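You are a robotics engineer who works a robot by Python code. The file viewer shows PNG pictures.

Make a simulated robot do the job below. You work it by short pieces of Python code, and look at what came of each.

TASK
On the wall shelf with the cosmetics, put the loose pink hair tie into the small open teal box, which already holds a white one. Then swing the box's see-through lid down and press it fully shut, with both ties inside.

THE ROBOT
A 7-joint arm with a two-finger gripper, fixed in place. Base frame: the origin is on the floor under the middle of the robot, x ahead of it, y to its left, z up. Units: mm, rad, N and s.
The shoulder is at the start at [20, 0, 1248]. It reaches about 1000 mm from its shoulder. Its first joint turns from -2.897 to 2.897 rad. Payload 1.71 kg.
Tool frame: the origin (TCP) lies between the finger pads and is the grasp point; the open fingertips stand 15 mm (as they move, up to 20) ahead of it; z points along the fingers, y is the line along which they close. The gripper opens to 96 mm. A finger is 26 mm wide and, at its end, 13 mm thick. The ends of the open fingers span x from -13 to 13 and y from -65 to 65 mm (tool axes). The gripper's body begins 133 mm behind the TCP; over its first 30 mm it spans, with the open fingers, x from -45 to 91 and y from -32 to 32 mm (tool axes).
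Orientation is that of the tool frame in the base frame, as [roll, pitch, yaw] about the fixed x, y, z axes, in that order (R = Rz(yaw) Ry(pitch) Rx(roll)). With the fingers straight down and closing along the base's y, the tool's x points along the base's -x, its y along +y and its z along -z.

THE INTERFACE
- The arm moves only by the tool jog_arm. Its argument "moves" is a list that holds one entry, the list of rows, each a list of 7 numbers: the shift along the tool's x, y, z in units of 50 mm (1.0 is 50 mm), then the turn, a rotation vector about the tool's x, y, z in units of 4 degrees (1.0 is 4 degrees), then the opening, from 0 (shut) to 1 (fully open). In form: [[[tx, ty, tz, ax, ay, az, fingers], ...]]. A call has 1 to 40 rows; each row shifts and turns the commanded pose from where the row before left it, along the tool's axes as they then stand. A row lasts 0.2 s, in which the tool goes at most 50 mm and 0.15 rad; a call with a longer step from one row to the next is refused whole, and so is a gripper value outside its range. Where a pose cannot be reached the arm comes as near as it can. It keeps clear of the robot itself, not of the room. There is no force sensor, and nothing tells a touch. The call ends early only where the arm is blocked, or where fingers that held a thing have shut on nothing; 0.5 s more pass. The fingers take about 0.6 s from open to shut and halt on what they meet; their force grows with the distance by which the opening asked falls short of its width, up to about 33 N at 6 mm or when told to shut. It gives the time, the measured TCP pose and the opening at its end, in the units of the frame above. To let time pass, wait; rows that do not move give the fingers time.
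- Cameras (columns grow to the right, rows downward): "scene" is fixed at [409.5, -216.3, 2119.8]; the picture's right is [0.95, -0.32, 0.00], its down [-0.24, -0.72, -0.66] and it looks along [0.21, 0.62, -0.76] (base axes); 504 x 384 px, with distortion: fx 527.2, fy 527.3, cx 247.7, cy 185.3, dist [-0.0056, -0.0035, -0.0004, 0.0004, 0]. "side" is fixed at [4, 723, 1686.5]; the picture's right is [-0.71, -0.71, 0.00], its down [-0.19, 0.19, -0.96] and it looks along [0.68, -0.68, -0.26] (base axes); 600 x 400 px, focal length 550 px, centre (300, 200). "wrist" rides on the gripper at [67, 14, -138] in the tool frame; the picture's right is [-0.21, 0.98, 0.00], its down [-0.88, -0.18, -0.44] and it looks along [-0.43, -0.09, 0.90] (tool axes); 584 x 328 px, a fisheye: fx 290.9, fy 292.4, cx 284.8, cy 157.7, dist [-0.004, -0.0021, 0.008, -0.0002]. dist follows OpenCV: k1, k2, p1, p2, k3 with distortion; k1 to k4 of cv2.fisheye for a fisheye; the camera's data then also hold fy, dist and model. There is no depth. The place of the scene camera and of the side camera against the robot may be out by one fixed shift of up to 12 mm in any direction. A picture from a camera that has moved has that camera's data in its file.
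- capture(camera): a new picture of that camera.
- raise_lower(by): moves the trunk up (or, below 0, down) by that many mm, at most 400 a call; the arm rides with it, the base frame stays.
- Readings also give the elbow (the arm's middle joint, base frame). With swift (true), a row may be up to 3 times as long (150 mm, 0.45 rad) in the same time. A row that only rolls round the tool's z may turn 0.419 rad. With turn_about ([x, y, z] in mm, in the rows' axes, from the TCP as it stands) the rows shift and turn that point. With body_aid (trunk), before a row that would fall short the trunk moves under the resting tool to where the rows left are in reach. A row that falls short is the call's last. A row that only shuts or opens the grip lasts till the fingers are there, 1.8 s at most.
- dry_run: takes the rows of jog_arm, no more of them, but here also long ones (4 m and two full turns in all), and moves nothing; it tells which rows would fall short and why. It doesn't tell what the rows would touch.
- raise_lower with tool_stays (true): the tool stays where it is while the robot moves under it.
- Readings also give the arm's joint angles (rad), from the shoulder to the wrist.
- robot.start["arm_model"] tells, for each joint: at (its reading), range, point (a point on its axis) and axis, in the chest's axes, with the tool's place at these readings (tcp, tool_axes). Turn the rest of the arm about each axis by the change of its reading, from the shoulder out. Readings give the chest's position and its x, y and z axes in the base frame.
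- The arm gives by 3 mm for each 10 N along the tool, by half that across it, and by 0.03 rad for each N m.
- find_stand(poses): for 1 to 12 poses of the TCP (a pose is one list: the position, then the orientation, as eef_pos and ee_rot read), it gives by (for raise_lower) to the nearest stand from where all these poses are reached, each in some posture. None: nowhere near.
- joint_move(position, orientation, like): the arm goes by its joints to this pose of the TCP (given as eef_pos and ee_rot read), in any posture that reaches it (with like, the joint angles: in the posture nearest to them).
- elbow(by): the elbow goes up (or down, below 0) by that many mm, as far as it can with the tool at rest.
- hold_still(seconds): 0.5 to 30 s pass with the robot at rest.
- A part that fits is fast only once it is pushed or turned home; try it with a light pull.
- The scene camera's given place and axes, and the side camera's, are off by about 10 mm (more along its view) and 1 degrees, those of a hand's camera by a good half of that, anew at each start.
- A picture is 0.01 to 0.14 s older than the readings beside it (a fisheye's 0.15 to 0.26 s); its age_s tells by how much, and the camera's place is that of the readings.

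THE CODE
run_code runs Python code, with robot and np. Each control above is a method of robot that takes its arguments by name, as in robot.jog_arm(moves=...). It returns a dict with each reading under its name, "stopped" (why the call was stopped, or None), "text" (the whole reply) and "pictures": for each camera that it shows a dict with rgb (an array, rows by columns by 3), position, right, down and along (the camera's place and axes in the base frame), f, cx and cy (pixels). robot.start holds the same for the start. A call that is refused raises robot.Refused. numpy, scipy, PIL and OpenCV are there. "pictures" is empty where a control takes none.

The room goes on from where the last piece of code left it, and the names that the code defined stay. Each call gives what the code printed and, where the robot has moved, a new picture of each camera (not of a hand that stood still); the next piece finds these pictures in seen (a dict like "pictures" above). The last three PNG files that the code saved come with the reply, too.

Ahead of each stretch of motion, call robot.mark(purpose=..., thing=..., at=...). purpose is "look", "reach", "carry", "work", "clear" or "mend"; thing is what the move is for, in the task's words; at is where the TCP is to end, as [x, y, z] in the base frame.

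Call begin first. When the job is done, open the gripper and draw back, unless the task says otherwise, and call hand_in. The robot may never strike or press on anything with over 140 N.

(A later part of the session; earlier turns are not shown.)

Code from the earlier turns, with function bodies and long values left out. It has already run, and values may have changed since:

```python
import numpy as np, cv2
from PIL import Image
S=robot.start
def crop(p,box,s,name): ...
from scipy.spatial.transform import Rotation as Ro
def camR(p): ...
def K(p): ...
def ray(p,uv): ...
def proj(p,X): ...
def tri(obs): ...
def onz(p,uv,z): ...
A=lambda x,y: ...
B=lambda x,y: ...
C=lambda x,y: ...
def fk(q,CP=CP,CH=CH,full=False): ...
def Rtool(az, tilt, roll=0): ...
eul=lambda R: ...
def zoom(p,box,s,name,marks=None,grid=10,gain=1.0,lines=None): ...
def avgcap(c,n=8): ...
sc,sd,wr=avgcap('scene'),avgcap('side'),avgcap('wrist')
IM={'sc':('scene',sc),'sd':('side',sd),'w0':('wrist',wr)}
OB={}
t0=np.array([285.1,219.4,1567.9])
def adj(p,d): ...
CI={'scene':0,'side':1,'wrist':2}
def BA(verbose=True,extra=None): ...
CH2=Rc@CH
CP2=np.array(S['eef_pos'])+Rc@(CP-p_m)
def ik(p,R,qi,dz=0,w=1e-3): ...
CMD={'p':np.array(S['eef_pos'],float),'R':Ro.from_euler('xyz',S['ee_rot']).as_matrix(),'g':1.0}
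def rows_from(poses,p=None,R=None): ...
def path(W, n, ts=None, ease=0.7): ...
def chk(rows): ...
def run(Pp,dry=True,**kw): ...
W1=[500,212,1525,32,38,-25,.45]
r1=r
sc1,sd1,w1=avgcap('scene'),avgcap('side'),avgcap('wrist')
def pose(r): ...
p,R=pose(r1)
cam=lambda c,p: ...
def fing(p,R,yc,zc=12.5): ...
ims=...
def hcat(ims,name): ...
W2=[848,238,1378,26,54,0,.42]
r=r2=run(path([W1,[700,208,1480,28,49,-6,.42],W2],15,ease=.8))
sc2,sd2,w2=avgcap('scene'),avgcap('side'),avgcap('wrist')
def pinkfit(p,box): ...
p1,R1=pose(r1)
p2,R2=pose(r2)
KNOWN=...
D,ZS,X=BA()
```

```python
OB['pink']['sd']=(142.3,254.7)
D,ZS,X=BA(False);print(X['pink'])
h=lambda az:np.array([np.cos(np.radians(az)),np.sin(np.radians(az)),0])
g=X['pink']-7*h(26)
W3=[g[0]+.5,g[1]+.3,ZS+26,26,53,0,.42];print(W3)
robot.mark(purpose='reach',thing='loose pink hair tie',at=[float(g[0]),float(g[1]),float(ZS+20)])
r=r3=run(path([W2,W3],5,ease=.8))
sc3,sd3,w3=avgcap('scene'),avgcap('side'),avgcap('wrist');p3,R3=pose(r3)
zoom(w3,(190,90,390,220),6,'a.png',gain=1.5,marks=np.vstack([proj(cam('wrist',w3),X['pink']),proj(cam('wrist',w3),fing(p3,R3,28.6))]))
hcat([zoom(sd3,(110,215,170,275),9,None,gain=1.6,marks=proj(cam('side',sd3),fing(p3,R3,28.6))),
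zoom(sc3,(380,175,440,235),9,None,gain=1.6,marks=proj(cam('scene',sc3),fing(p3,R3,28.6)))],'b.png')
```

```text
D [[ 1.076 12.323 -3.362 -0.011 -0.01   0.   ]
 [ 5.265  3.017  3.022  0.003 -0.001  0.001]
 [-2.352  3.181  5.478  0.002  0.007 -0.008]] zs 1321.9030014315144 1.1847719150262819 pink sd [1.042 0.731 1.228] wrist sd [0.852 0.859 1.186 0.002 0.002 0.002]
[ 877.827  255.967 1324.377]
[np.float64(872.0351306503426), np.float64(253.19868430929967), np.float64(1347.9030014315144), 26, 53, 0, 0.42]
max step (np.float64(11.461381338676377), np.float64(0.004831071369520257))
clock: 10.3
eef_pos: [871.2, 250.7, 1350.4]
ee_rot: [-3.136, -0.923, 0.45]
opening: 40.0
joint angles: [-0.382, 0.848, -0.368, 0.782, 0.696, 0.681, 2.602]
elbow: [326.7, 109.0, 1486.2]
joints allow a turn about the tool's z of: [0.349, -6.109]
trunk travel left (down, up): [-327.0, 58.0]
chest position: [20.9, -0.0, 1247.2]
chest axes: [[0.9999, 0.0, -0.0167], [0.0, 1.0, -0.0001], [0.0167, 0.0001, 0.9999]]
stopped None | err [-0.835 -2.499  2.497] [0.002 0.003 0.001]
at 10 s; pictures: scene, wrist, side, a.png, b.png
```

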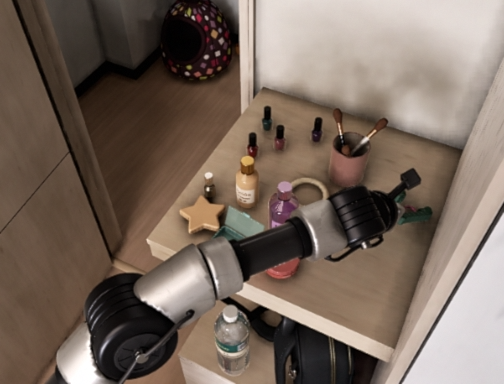

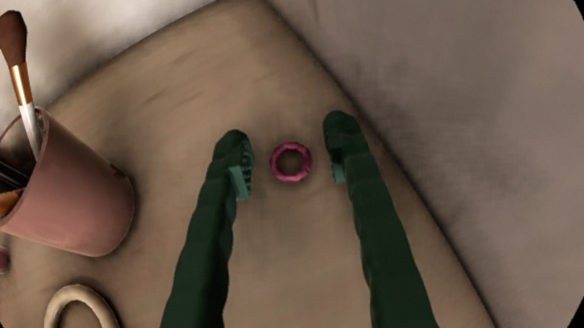

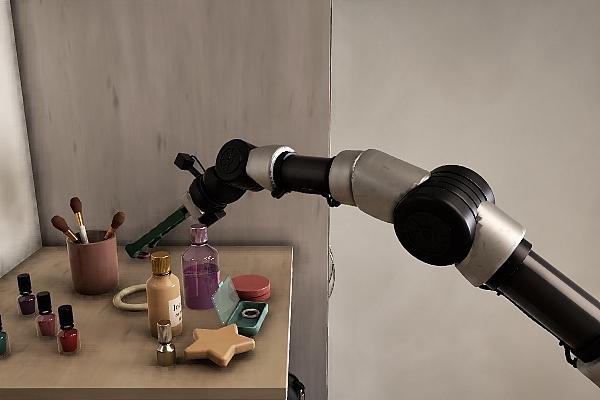

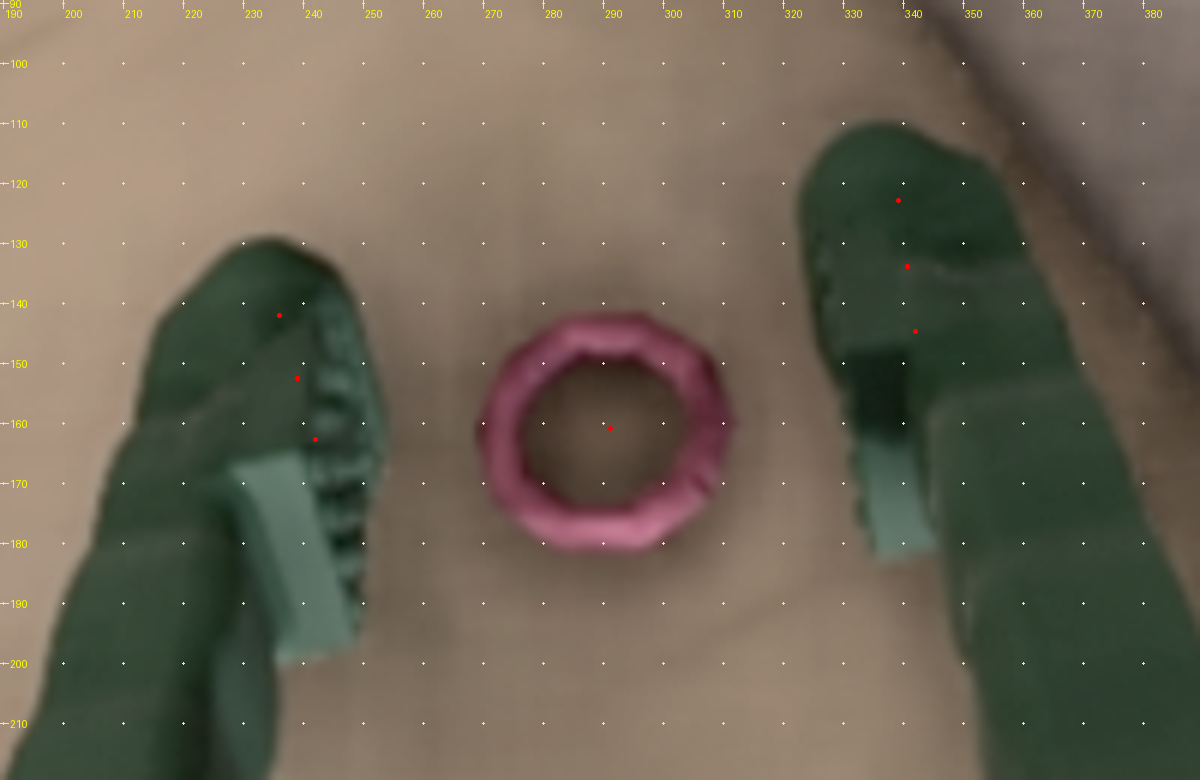

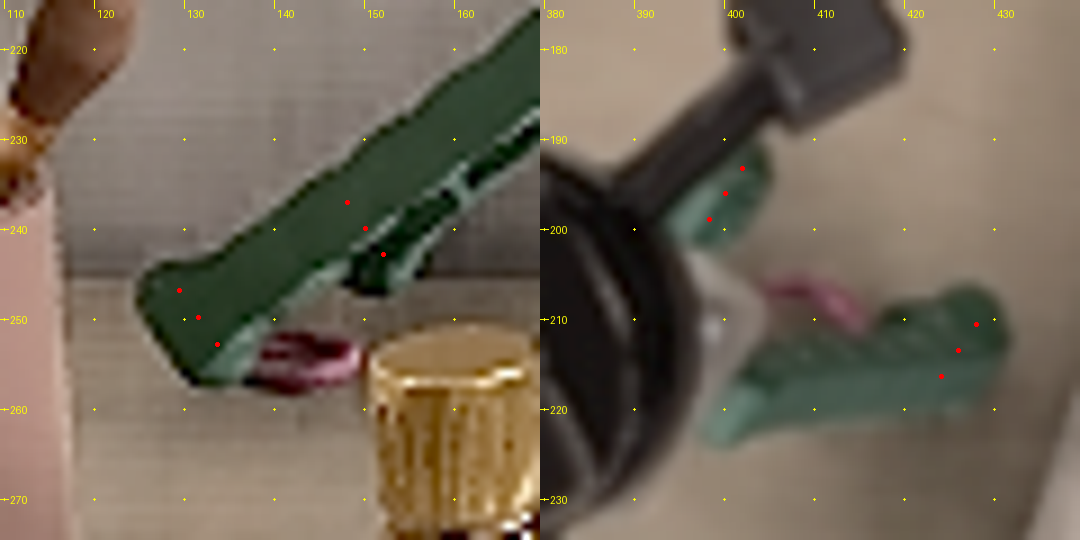

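```python
c=robot.capture(camera='wrist');print(c['text'])
print({k:v for k,v in c['pictures']['wrist'].items() if k!='rgb'})
for nm,(p,R),w in (('0',(t0,Ro.from_euler('xyz',S['ee_rot']).as_matrix()),wr),('1',pose(r1),w1),('2',pose(r2),w2),('3',pose(r3),w3)):
    print(nm,R.T@(w['position']-p),(R.T@camR(w)).T.ravel())
f=pinkfit(w3,(258,130,320,192));print(f)
```

```text
taken
{'position': array([ 815.7,  208.2, 1486.7]), 'right': array([ 0.32 , -0.932, -0.169]), 'down': array([-0.875, -0.223, -0.429]), 'along': array([ 0.363,  0.285, -0.887]), 'f': 290.9, 'cx': 284.8, 'cy': 157.7, 'fy': 292.4, 'dist': array([-0.004, -0.002,  0.008, -0.   ]), 'model': 'fisheye', 'age_s': 0.164}
0 [  68.262   14.327 -138.514] [-0.207  0.978 -0.001 -0.876 -0.186 -0.445 -0.435 -0.091  0.896]
1 [  67.025   14.644 -137.635] [-0.206  0.978  0.001 -0.876 -0.184 -0.446 -0.436 -0.093  0.895]
2 [  67.486   14.892 -136.892] [-0.204  0.979  0.002 -0.877 -0.182 -0.444 -0.434 -0.092  0.896]
3 [  67.376   13.363 -136.916] [-0.206  0.979  0.002 -0.876 -0.183 -0.446 -0.436 -0.094  0.895]
(array([290.342, 161.692]), 39.85780715942383, 42.10423278808594, 67.33271026611328)
at 10 s; pictures: none, as the robot has not moved
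```

```python
CAMT=np.array([67.4,14.2,-137.6])
def fuse(r,w):
    p,R=pose(r);e=w['position']-(p+R@CAMT);w=dict(w);w['position']=w['position']-e/2
    return p+e/2,R,w
p1,R1,w1=fuse(r1,w1);p2,R2,w2=fuse(r2,w2);p3,R3,w3=fuse(r3,w3)
IM.update(w1=('wrist',w1),w2=('wrist',w2),w3=('wrist',w3),sd3=('side',sd3))
OB['pink']['w3']=f[0]
KNOWN=KNOWN[:4]+[('sd1',p1+R1@[0,-30,12.5],(303.6,193.0),1),('sd1',p1+R1@[0,30,12.5],(297.6,171.8),1),
('sd2',p2+R2@[0,-28.6,12.5],(144.4,236.1),.6),('sd3',p3+R3@[0,-28.6,12.5],(131.4,250.2),.6),
('w2',p2+R2@[6.5,-28.6,12.5],(234.0,142.3),1.5),('w2',p2+R2@[6.5,28.6,12.5],(336,123.2),1.5)]
D,ZS,X=BA(False);print(X['pink'],p3)
for n,(a,b) in (('w2',(35.15,0)),('w3',(42.1,0))):
    d=np.linalg.norm(cam(*IM[n])['position']-X['pink']);print(n,d,a*d/291,proj(cam(*IM[n]),X['pink'])-OB['pink'][n])
low=p3+R3@[-6.5,0,13]
e=X['pink']-low;print('tie minus lower tip centre: fwd,left,up',e@h(26),e@h(116),e[2])
```

```text
D [[ 0.968 12.794 -3.212 -0.01  -0.01   0.001]
 [ 4.589  2.863  2.781  0.003 -0.     0.001]
 [-1.887  2.681  5.584  0.001  0.006 -0.007]] zs 1321.9562930471907 0.9358728439635935 pink sd [0.742 0.547 0.97 ] wrist sd [0.707 0.678 1.026 0.002 0.002 0.002]
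[ 877.72   255.716 1324.454] [ 871.254  251.193 1350.186]
w2 213.17984983738523 25.750074645306153 [0.46  0.278]
w3 174.82425951740987 25.292444418154485 [-0.17  -0.189]
tie minus lower tip centre: fwd,left,up 1.3496665746283716 1.1824029701986454 -12.703528664989562
at 10 s; pictures: none, as the robot has not moved
```

```python
W4=list(W3);W4[:3]=np.array(W3[:3])+1.2*h(26)+1.0*h(116)+[0,0,-8.5]
r=r4=run(path([W3,W4],3,ease=.6))
sd4,w4=avgcap('side'),avgcap('wrist');p4,R4,w4=fuse(r4,w4);print(p4,p4-p3)
f4=pinkfit(w4,(258,120,322,192));print(f4,proj(cam('wrist',w4),X['pink']))
zoom(w4,(190,90,390,220),6,'a.png',gain=1.5,marks=np.vstack([proj(cam('wrist',w4),X['pink']),proj(cam('wrist',w4),fing(p4,R4,28.6))]))
zoom(sd4,(110,215,170,275),12,'b.png',gain=1.6,marks=proj(cam('side',sd4),fing(p4,R4,28.6)))
```

```text
max step (np.float64(3.648987006395063), np.float64(0.0))
clock: 11.1
eef_pos: [872.4, 254.2, 1342.8]
ee_rot: [-3.135, -0.926, 0.45]
opening: 40.0
joint angles: [-0.384, 0.85, -0.36, 0.801, 0.703, 0.656, 2.588]
elbow: [327.7, 106.5, 1488.7]
joints allow a turn about the tool's z of: [0.349, -6.109]
trunk travel left (down, up): [-327.0, 58.0]
chest position: [20.8, -0.1, 1247.3]
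chest axes: [[0.9999, 0.0, -0.0165], [0.0, 1.0, 0.0], [0.0165, 0.0, 0.9999]]
stopped None | err [-0.275 -0.424  3.397] [0.004 0.001 0.001]
[ 871.654  253.242 1343.094] [ 0.399  2.048 -7.092]
(array([291.329, 158.641]), 41.87510299682617, 44.832801818847656, 69.63909912109375) [290.76  157.967]
at 11 s; pictures: scene, wrist, side, a.png, b.png
```

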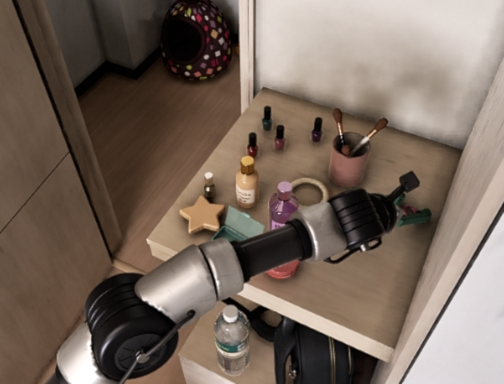

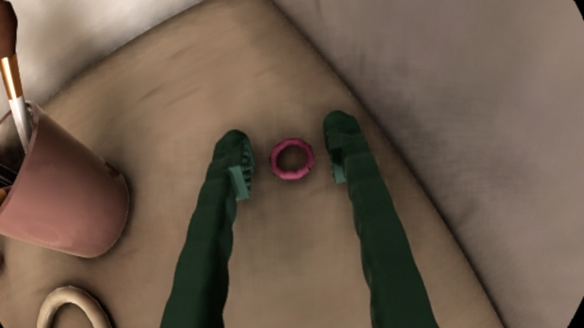

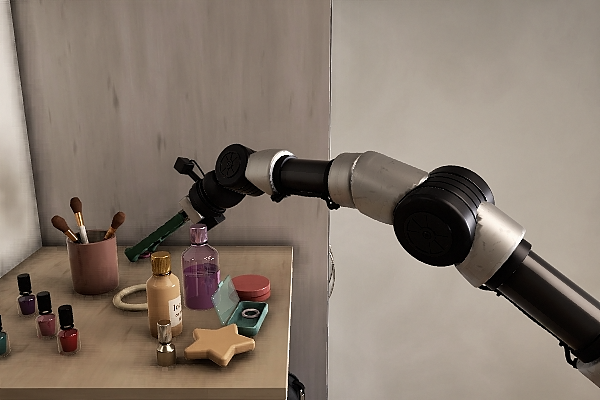

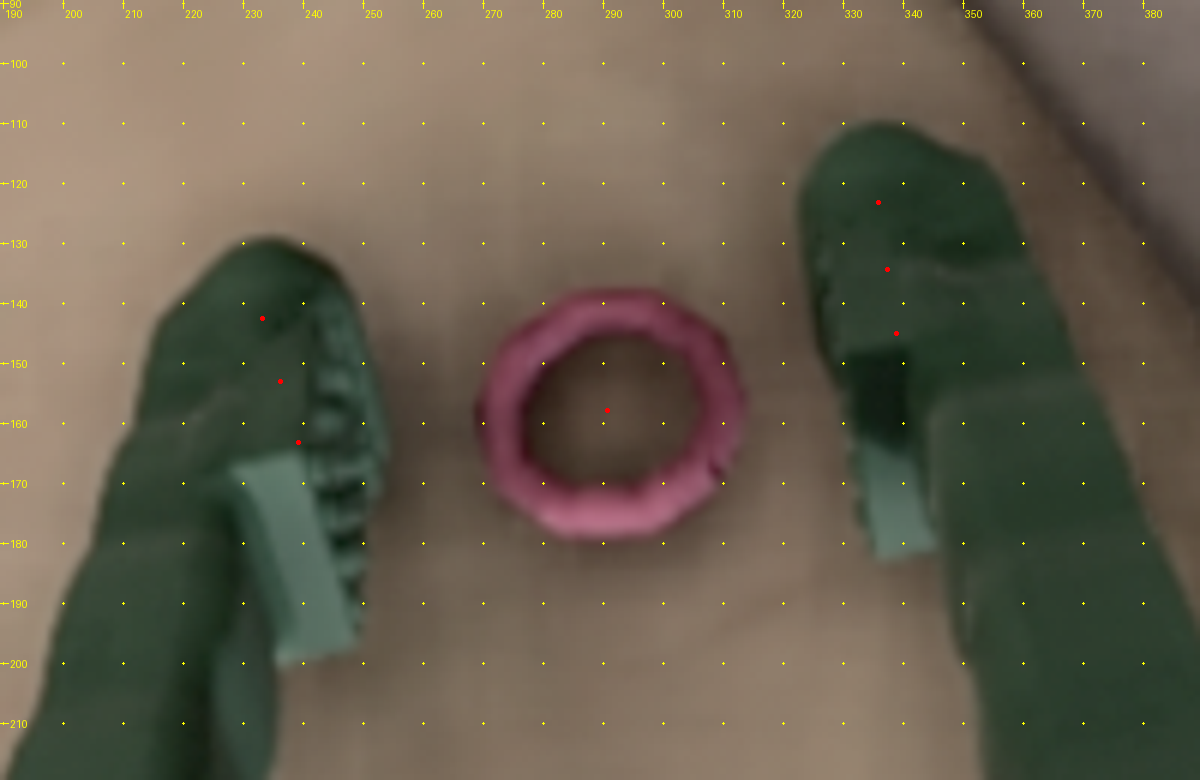

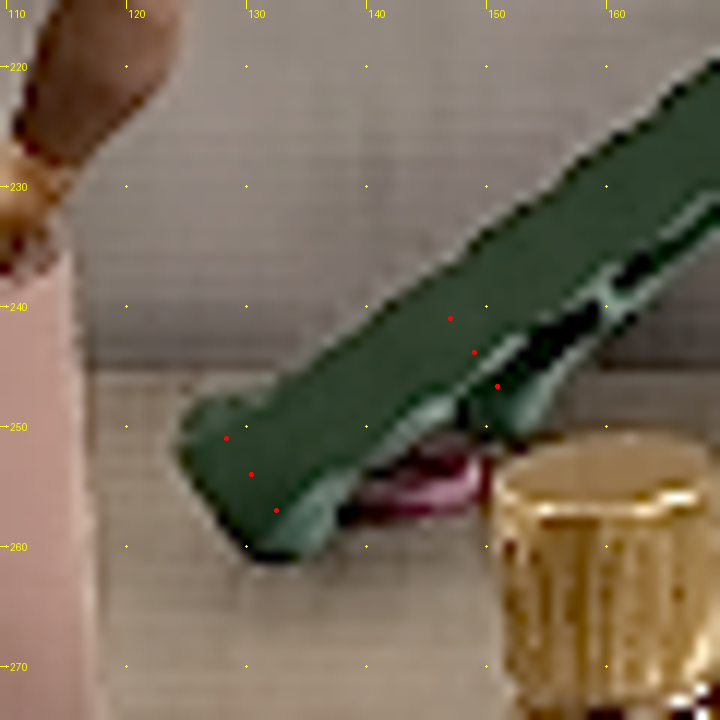

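```python
W5=list(W4);W5[2]-=1.2;W5[6]=.19
Pp=[(np.array(W5[:3]),Rtool(*W5[3:6]),g) for g in (.34,.26,.19,.19)]
r=r5=run(Pp)
sd5,w5=avgcap('side'),avgcap('wrist');p5,R5,w5=fuse(r5,w5);print(p5,p5-p4)
zoom(w5,(190,90,390,220),6,'a.png',gain=1.5)
zoom(sd5,(110,215,170,275),12,'b.png',gain=1.6)
```

```text
max step (np.float64(1.2000000000000457), np.float64(0.0))
clock: 12.3
eef_pos: [870.7, 252.9, 1343.9]
ee_rot: [3.139, -0.93, 0.456]
opening: 16.6
joint angles: [-0.384, 0.843, -0.358, 0.812, 0.703, 0.649, 2.581]
elbow: [323.8, 111.2, 1487.5]
joints allow a turn about the tool's z of: [0.349, -6.109]
trunk travel left (down, up): [-327.0, 58.0]
chest position: [20.3, -0.4, 1247.3]
chest axes: [[0.9999, 0.0, -0.0161], [0.0, 1.0, 0.0003], [0.0161, -0.0003, 0.9999]]
stopped None | err [-1.975 -1.724  5.697] [ 0.001 -0.005  0.   ]
[ 870.243  252.385 1344.194] [-1.411 -0.856  1.1  ]
at 12 s; pictures: scene, wrist, side, a.png, b.png
```

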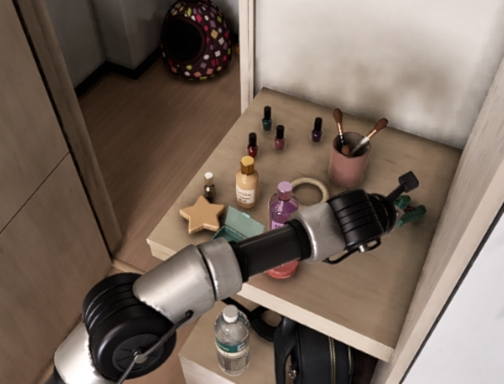

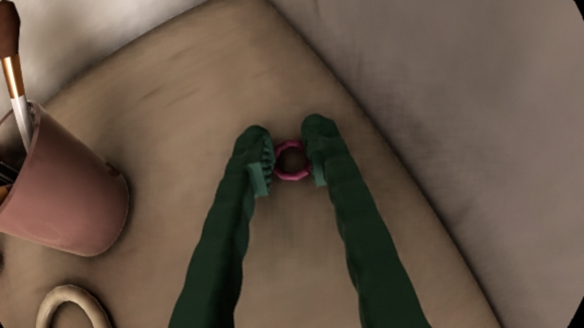

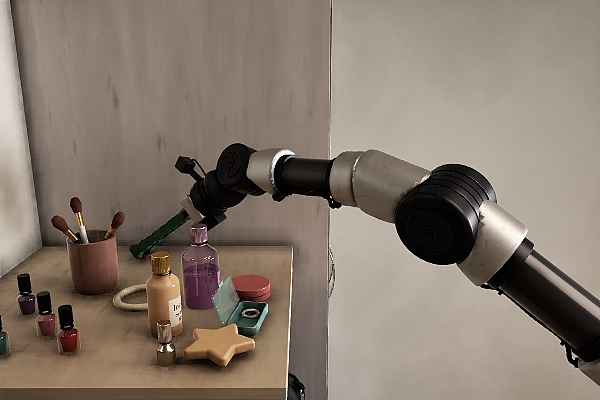

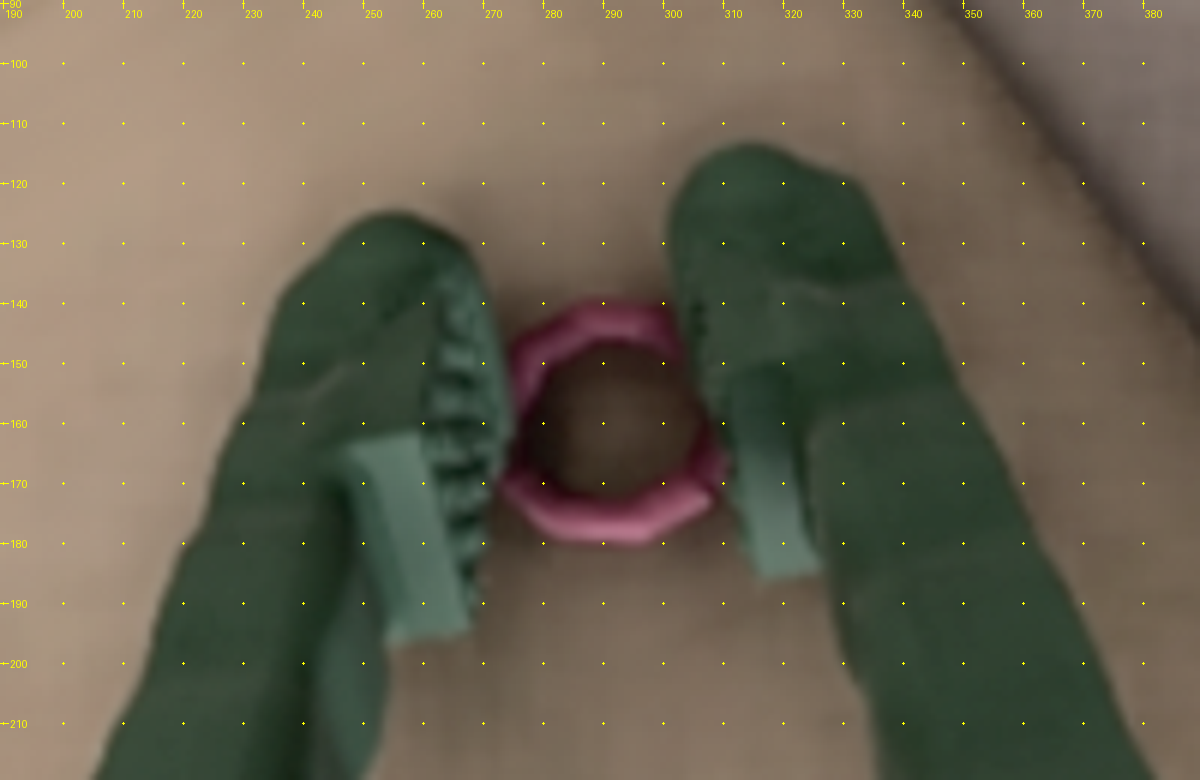

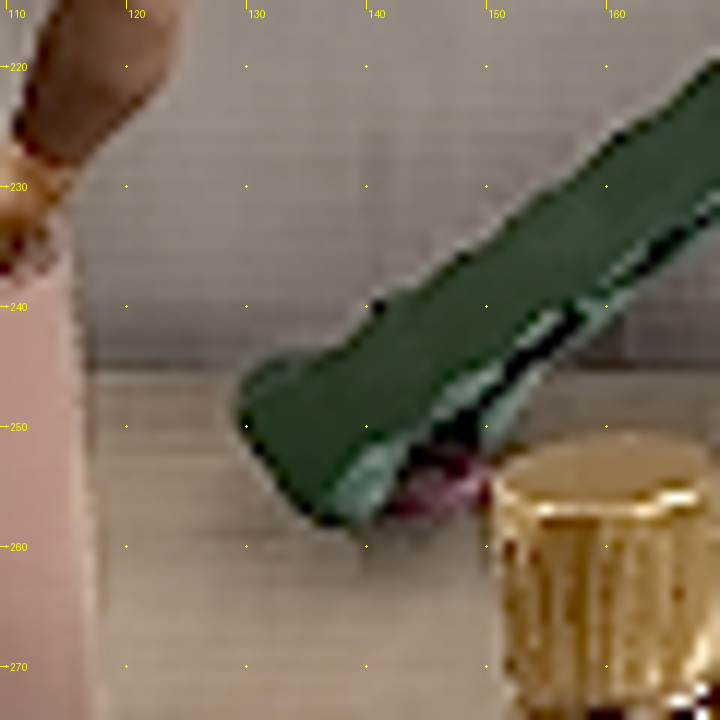

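```python
c=cam('side',sd4)
for p,R,yc,zc in ((p3,R3,28.6,12.5),(p4,R4,28.6,12.5),(p4,R4,15.7,12.5),(p5,R5,15.7,13.2)):
    print(proj(c,p+R@[-6.5,-yc,zc]+[0,0,-7]))
for im in (sd3,sd4,sd5):
    a=im['rgb'][252:265,127:143].astype(float).mean(2);print(a.round().astype(int))
hcat([zoom(w4,(255,120,330,195),8,None,gain=1.8),zoom(w5,(255,120,330,195),8,None,gain=1.8)],'a.png')
hcat([zoom(sd4,(118,232,162,270),14,None,gain=1.6),zoom(sd5,(118,232,162,270),14,None,gain=1.6)],'b.png')
for r in (r2,r3,r4,r5): print(fk(np.array(r['joint angles']),CP2,CH2)[0],r['eef_pos'])
```

```text
[133.743 256.757]
[132.888 260.703]
[137.2   258.252]
[137.725 257.953]
[[  4   5  14  15  13  14  14  11  20  73  96  58  34  19   6   8]
 [ 72   4   9  14  14  13  13   9  61  55  47  53  35  47  41  24]
 [102  51   2  12  13  14   9  42  48  49  64  50   5  10   5  16]
 [ 82 101   7   5  11  10  36  48  49  74  89  49  47  49  53  35]
 [ 80  81  90   0   4  27  31  41  46  63  34  16  34  32  36  30]
 [ 87  85  89  82   0   4   5  12  27  34   0   0   2   4   8  15]
 [ 78  76  75  69  85  64  49  45  70  70  61  37  22  10   4   5]
 [ 75  76  75  67  59  60  61  60  57  61  62  62  65  65  66  53]
 [ 84  76  78  69  69  66  63  66  66  68  65  64  67  64  65  73]
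 [ 76  70  71  69  71  69  67  68  65  69  68  66  63  64  66  69]
 [ 84  78  77  76  80  73  73  73  72  73  72  71  73  73  76  77]
 [ 81  75  76  76  75  71  74  74  74  77  75  73  73  75  76  78]
 [ 88  85  89  88  86  84  87  83  85  89  85  86  84  88  86  87]]
[[16 18 17 17 17 19 19 17 19 19 19 19 18 19 35 49]
 [15 18 18 18 16 17 16 16 20 17 13 12 16 30 39 20]
 [14 19 16 16 15 15 15 16 12  8 31 34 44  7  0  1]
 [13 15 14 14 14 14 11 14  7 48 63 68 38 21 37 27]
 [ 3 10 14 13 12 10 10  8 47 76 62 54  8 19 23 21]
 [43  3 12 10 11  9  8 35 56 44 62  0  0  2  2  4]
 [96  1  4  8 11  9 21 39 40 56 64  0  2  7  5 13]
 [82 55  0  3  6 14 33 33 48 73 43 26 29 50 51 45]
 [78 89 39  0  9 21 21 31 43 49 19 32 52 50 50 54]
 [74 66 78 26  0  0  0  5 35 25 37 29 41 43 45 48]
 [80 73 56 57 77 49 48 66 47 46 45 38 51 53 58 60]
 [74 70 55 70 60 56 61 63 60 53 44 51 54 57 61 64]
 [76 72 65 78 69 65 68 70 68 63 65 66 68 72 71 73]]
[[72 71 77 81  0 10 14 14 14 14 14 14  6 30 66 56]
 [90 87 80 82 59  2 10 13 13 13 14  7 20 72 83 58]
 [82 76 70 66 88 41  5 12 12 13 10 12 62 44 42 53]
 [80 74 73 67 69 86  2  9 10 11  7 43 38 47 70 44]
 [79 73 69 68 72 65 48  3  6 12 23 37 46 63 88 15]
 [81 76 71 63 63 54 68 33  0 13  9 33 37 53 14  0]
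 [78 73 69 64 64 58 58 65 66  6  0  3 19 31 11 24]
 [70 62 60 54 53 49 52 62 57 63 54 55 19 27 30 27]
 [86 76 75 72 64 72 69 70 63 56 56 57 54 30 37 39]
 [82 80 77 74 70 66 61 68 64 57 57 59 57 38 45 47]
 [91 87 83 84 82 75 77 73 70 67 67 66 65 49 51 52]
 [92 86 83 81 79 73 75 73 67 68 67 66 62 62 65 66]
 [96 91 90 91 87 84 88 84 82 79 78 78 78 77 74 76]]
[ 846.142  238.065 1378.896] [846.8, 237.4, 1379.0]
[ 870.282  251.621 1349.966] [871.2, 250.7, 1350.4]
[ 871.484  253.603 1342.864] [872.4, 254.2, 1342.8]
[ 870.793  252.105 1344.347] [870.7, 252.9, 1343.9]
at 12 s; pictures: a.png, b.png
```

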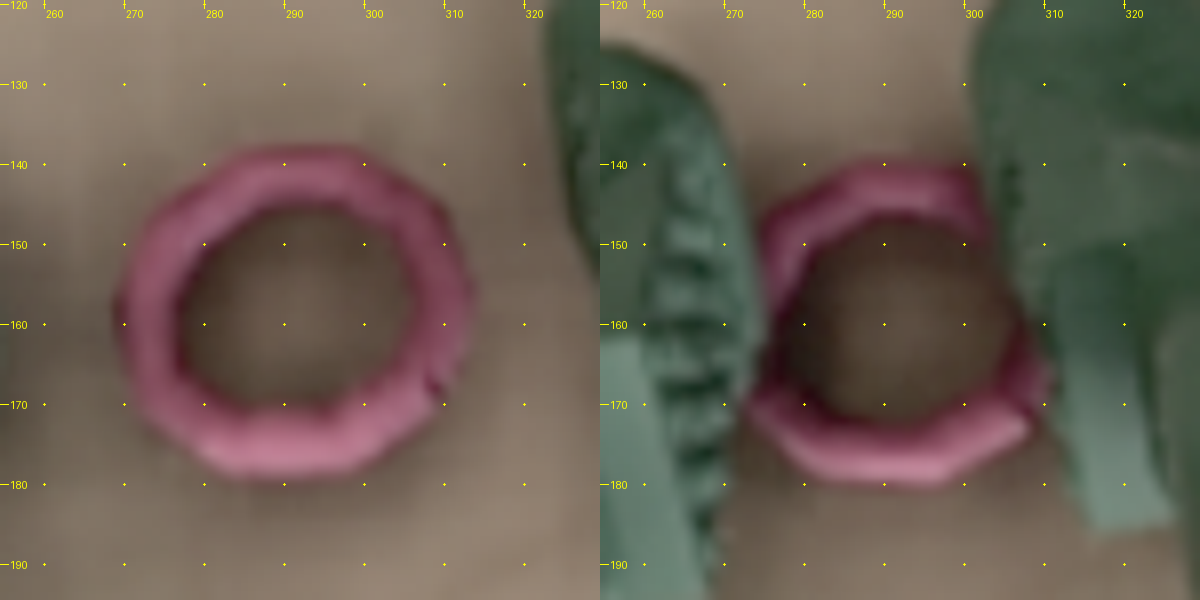

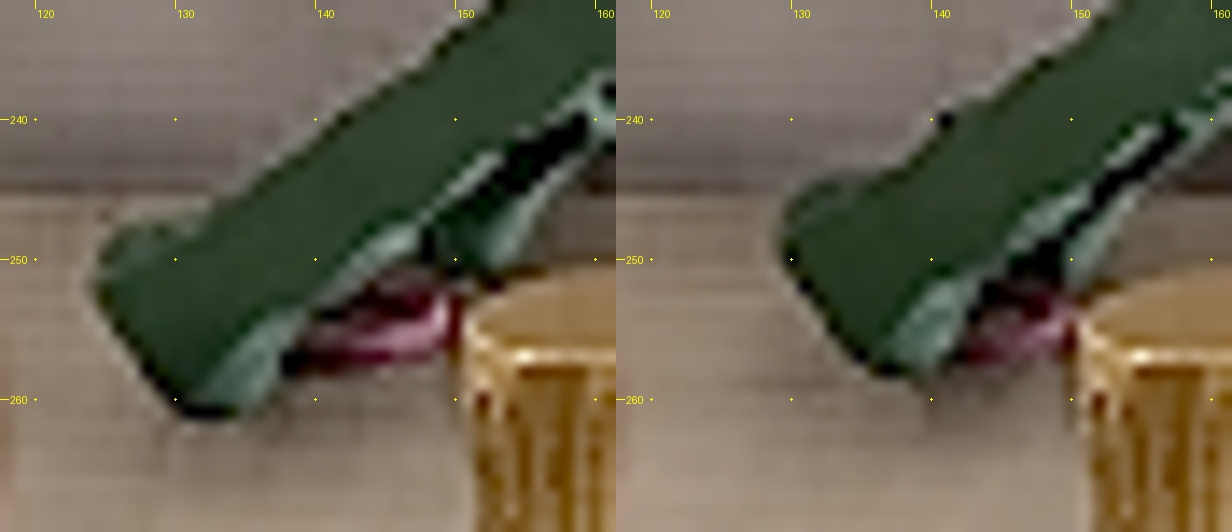

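```python
W6=list(W5);W6[:3]=np.array(W5[:3])-5*h(26)+[0,0,20]
robot.mark(purpose='carry',thing='loose pink hair tie',at=[532,298,1352])
r=r6=run(path([W5,W6],4,ease=.9))
sd6,w6=avgcap('side'),avgcap('wrist');p6,R6,w6=fuse(r6,w6);print(p6)
hcat([zoom(w6,(230,105,350,205),6,None,gain=1.8),zoom(sd6,(118,222,168,272),12,None,gain=1.6)],'a.png')
```

```text
max step (np.float64(6.893317217829534), np.float64(0.0))
clock: 13.9
eef_pos: [866.7, 251.4, 1359.8]
ee_rot: [-3.14, -0.918, 0.452]
opening: 18.0
joint angles: [-0.387, 0.838, -0.38, 0.771, 0.684, 0.702, 2.621]
elbow: [322.3, 108.9, 1488.9]
joints allow a turn about the tool's z of: [0.349, -6.109]
trunk travel left (down, up): [-327.0, 58.0]
chest position: [21.0, -0.2, 1247.2]
chest axes: [[0.9999, 0.0, -0.0168], [0.0, 1.0, 0.0001], [0.0168, -0.0001, 0.9999]]
stopped None | err [-1.481 -1.032  1.597] [-0.002  0.007 -0.001]
[ 866.944  251.512 1360.046]
at 14 s; pictures: scene, wrist, side, a.png
```

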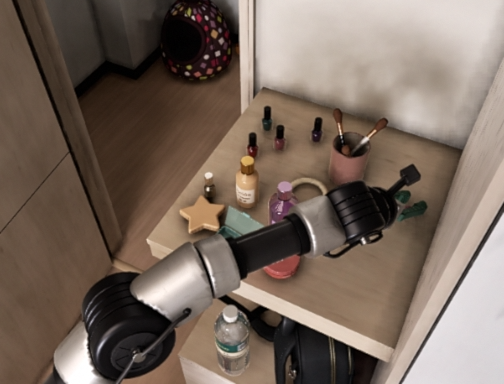

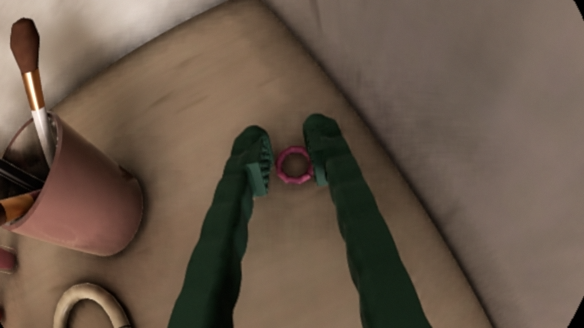

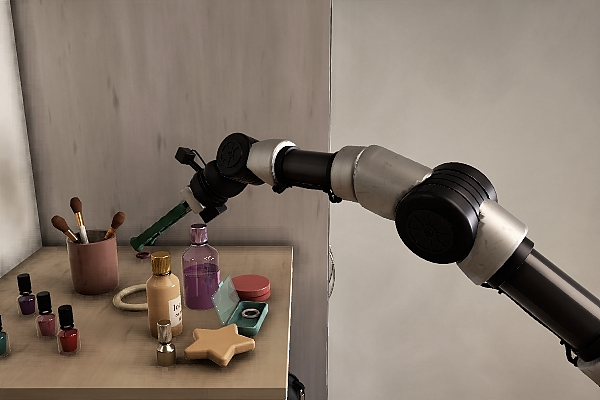

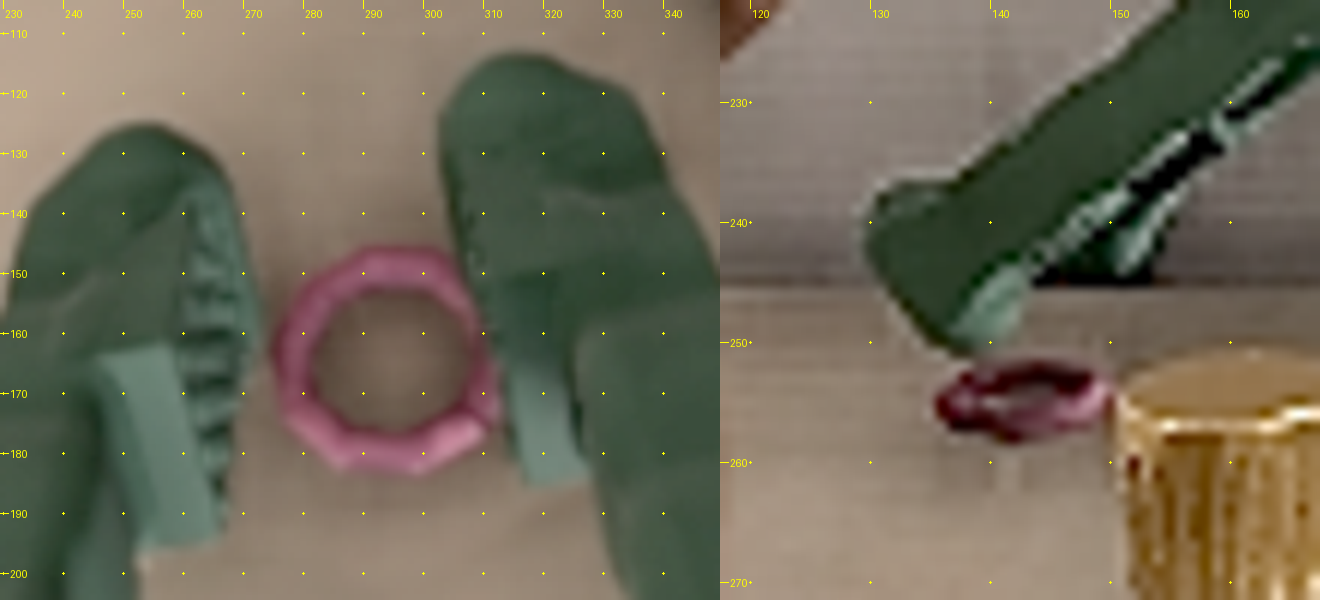

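```python
def zz(p,box,s,lo,hi):
    a=p['rgb'].astype(float);a=((a-lo)/(hi-lo)).clip(0,1)**.8*255
    return zoom(a.astype(np.uint8),box,s,None)
hcat([zz(wr,(160,135,215,215),10,0,110),zz(wr,(368,95,425,175),10,0,110)],'a.png')
hcat([zz(w2,(205,120,262,205),10,0,90),zz(w2,(315,102,372,187),10,0,90)],'b.png')
hcat([zz(sd,(400,145,445,198),12,0,70),zz(sd,(456,130,496,183),12,0,70),zz(sc,(30,235,75,288),12,0,140)],'c.png')
f6=pinkfit(w6,(265,135,322,192));print(f6,onz(cam('wrist',w6),(294.7,164.2),X['pink'][2]),X['pink'])
```

```text
(array([293.673, 164.89 ]), 36.89850616455078, 39.24422836303711, 157.63870239257812) [ 876.26   254.79  1324.454] [ 877.72   255.716 1324.454]
at 14 s; pictures: a.png, b.png, c.png
```

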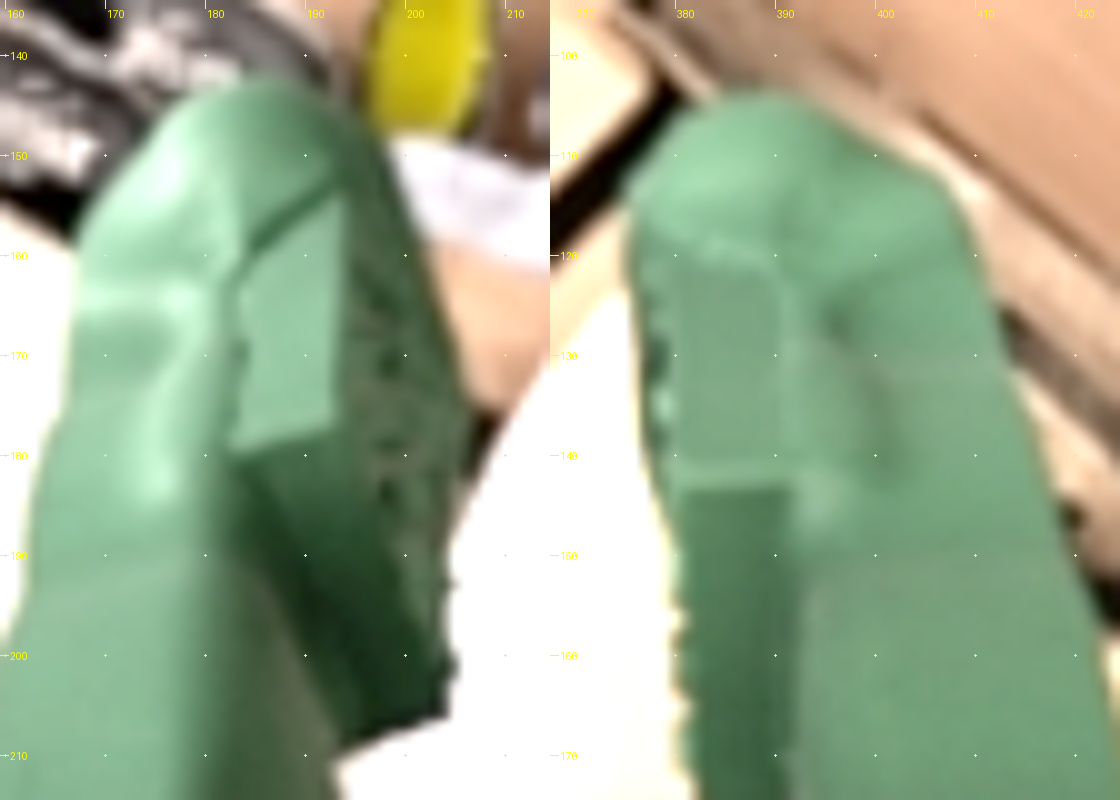

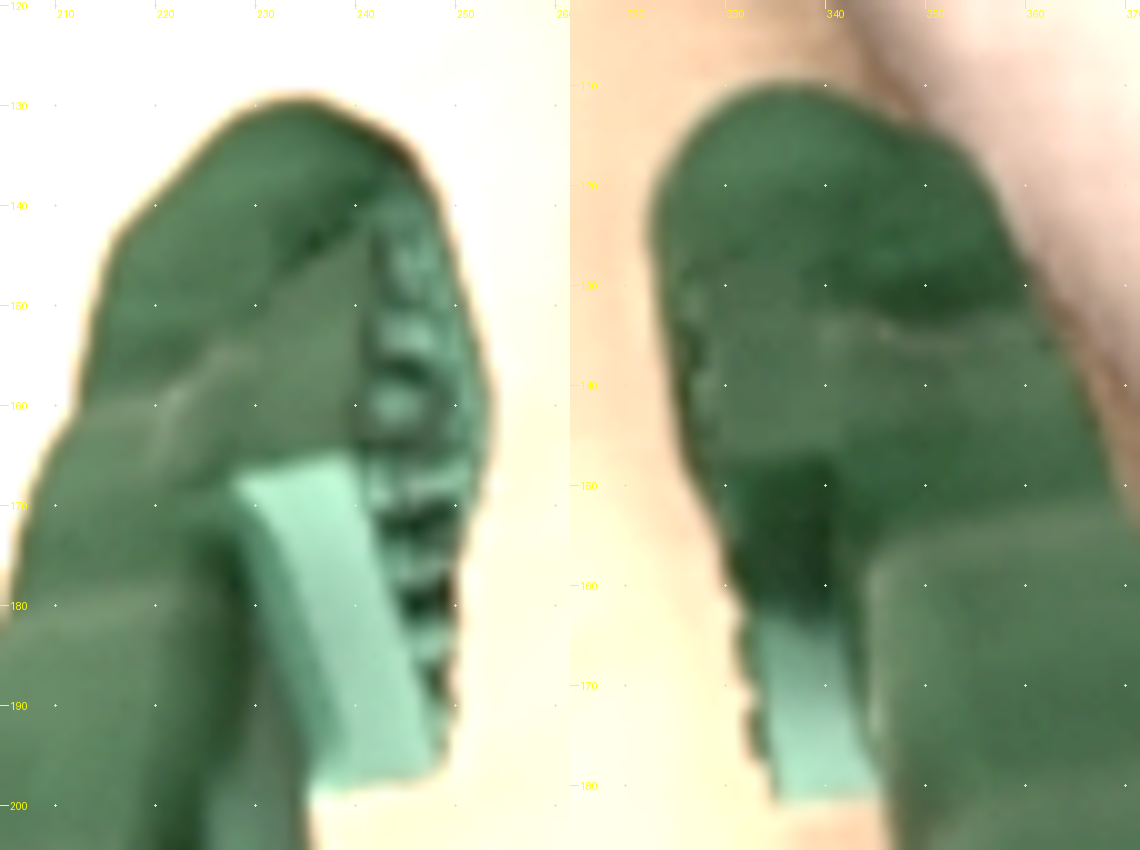

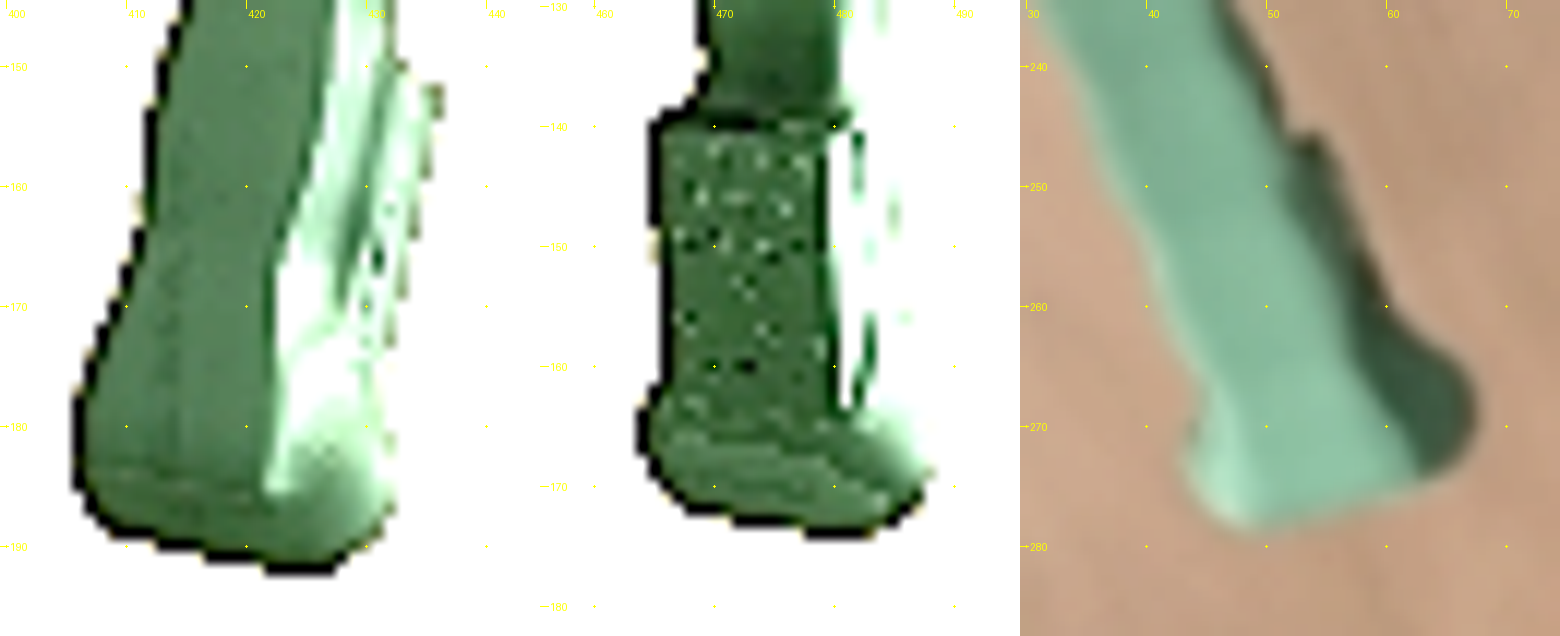

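```python
robot.mark(purpose='mend',thing='loose pink hair tie',at=[870,252,1343])
W7=[871.2,253.2,1338.8,26,53,0,.30]
Pp=path([W6,W7],4,ease=.8);Pp=[(p,R,.30) for p,R,g in Pp]
r=r7=run(Pp)
w7=avgcap('wrist');p7,R7,w7=fuse(r7,w7);print(p7,fk(np.array(r['joint angles']),CP2,CH2)[0])
f7=pinkfit(w7,(258,120,322,192));print(f7)
zoom(w7,(220,105,360,205),8,'a.png',gain=1.8,marks=proj(cam('wrist',w7),[p7+R7@[-6,y,13]+[0,0,-5.3] for y in (-12.5,0,12.5)]))
```

```text
max step (np.float64(6.386717999122348), np.float64(0.0))
clock: 14.8
eef_pos: [869.3, 253.2, 1343.1]
ee_rot: [-3.134, -0.925, 0.449]
opening: 28.9
joint angles: [-0.384, 0.843, -0.356, 0.815, 0.702, 0.651, 2.585]
elbow: [327.2, 109.5, 1490.6]
joints allow a turn about the tool's z of: [0.349, -6.109]
trunk travel left (down, up): [-327.0, 58.0]
chest position: [20.5, -0.2, 1247.3]
chest axes: [[0.9999, 0.0, -0.0163], [0.0, 1.0, 0.0001], [0.0163, -0.0001, 0.9999]]
stopped None | err [-1.9  0.   4.3] [0.004 0.002 0.001]
[ 869.279  252.393 1342.914] [ 869.885  252.581 1342.272]
(array([291.314, 157.155]), 41.47270965576172, 45.098419189453125, 73.127685546875)
at 15 s; pictures: scene, wrist, side, a.png
```

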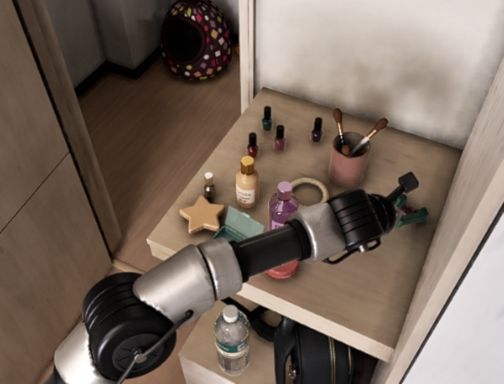

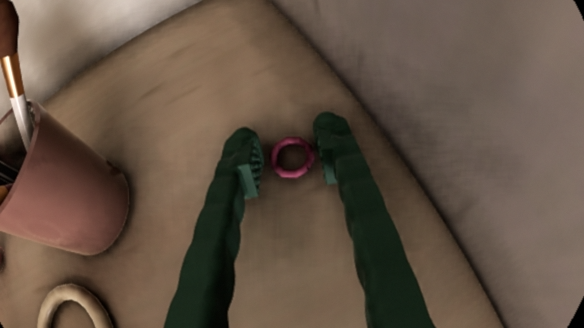

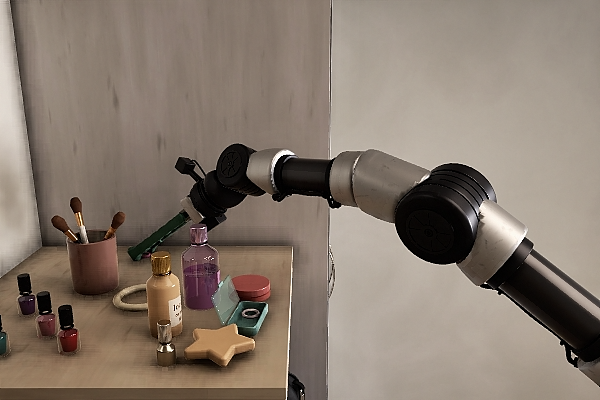

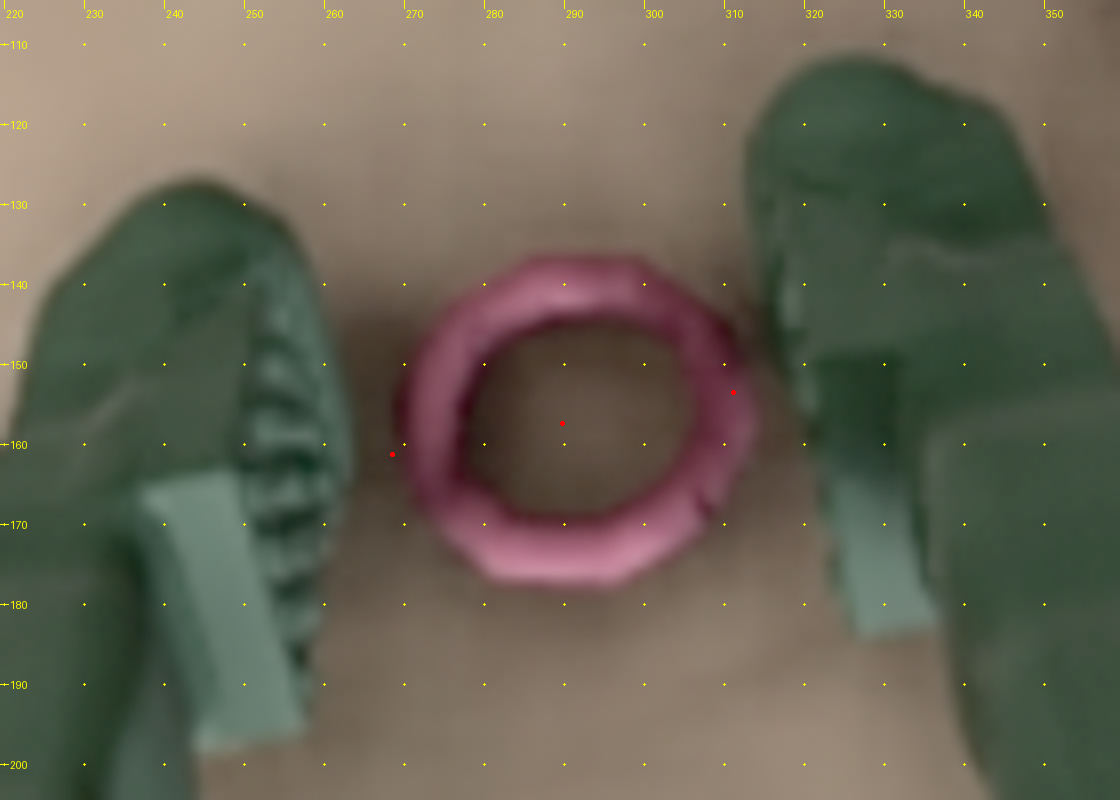

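```python
def grip(gs):
    rows=[[0,0,0,0,0,0,float(g)] for g in gs];r=robot.jog_arm(moves=[rows]);CMD['g']=gs[-1]
    w=avgcap('wrist',3);w=avgcap('wrist',4);p,R,w=fuse(r,w)
    print(gs,round(gs[-1]*96,1),'open',r['opening'],p,fk(np.array(r['joint angles']),CP2,CH2)[0],r['chest axes'][2][0],r['stopped'],r['clock'])
    return r,w
ims=[]
for gs in ([.265,.23],[.195]):
    r,w=grip(gs);ims.append(zoom(w,(240,105,340,205),6,None,gain=1.8))
    if r['opening']>gs[-1]*96+1.2: break
hcat(ims,'a.png')
```

```text
[0.265, 0.23] 22.1 open 22.6 [ 869.595  250.099 1343.172] [ 870.818  250.74  1342.575] 0.0162 None 15.4
[0.195] 18.7 open 19.0 [ 870.011  252.549 1345.986] [ 869.451  253.316 1345.329] 0.0165 stopped in row 1: the held thing left the tool; the commanded pose is now the measured one 16.8
at 17 s; pictures: scene, wrist, side, a.png
```

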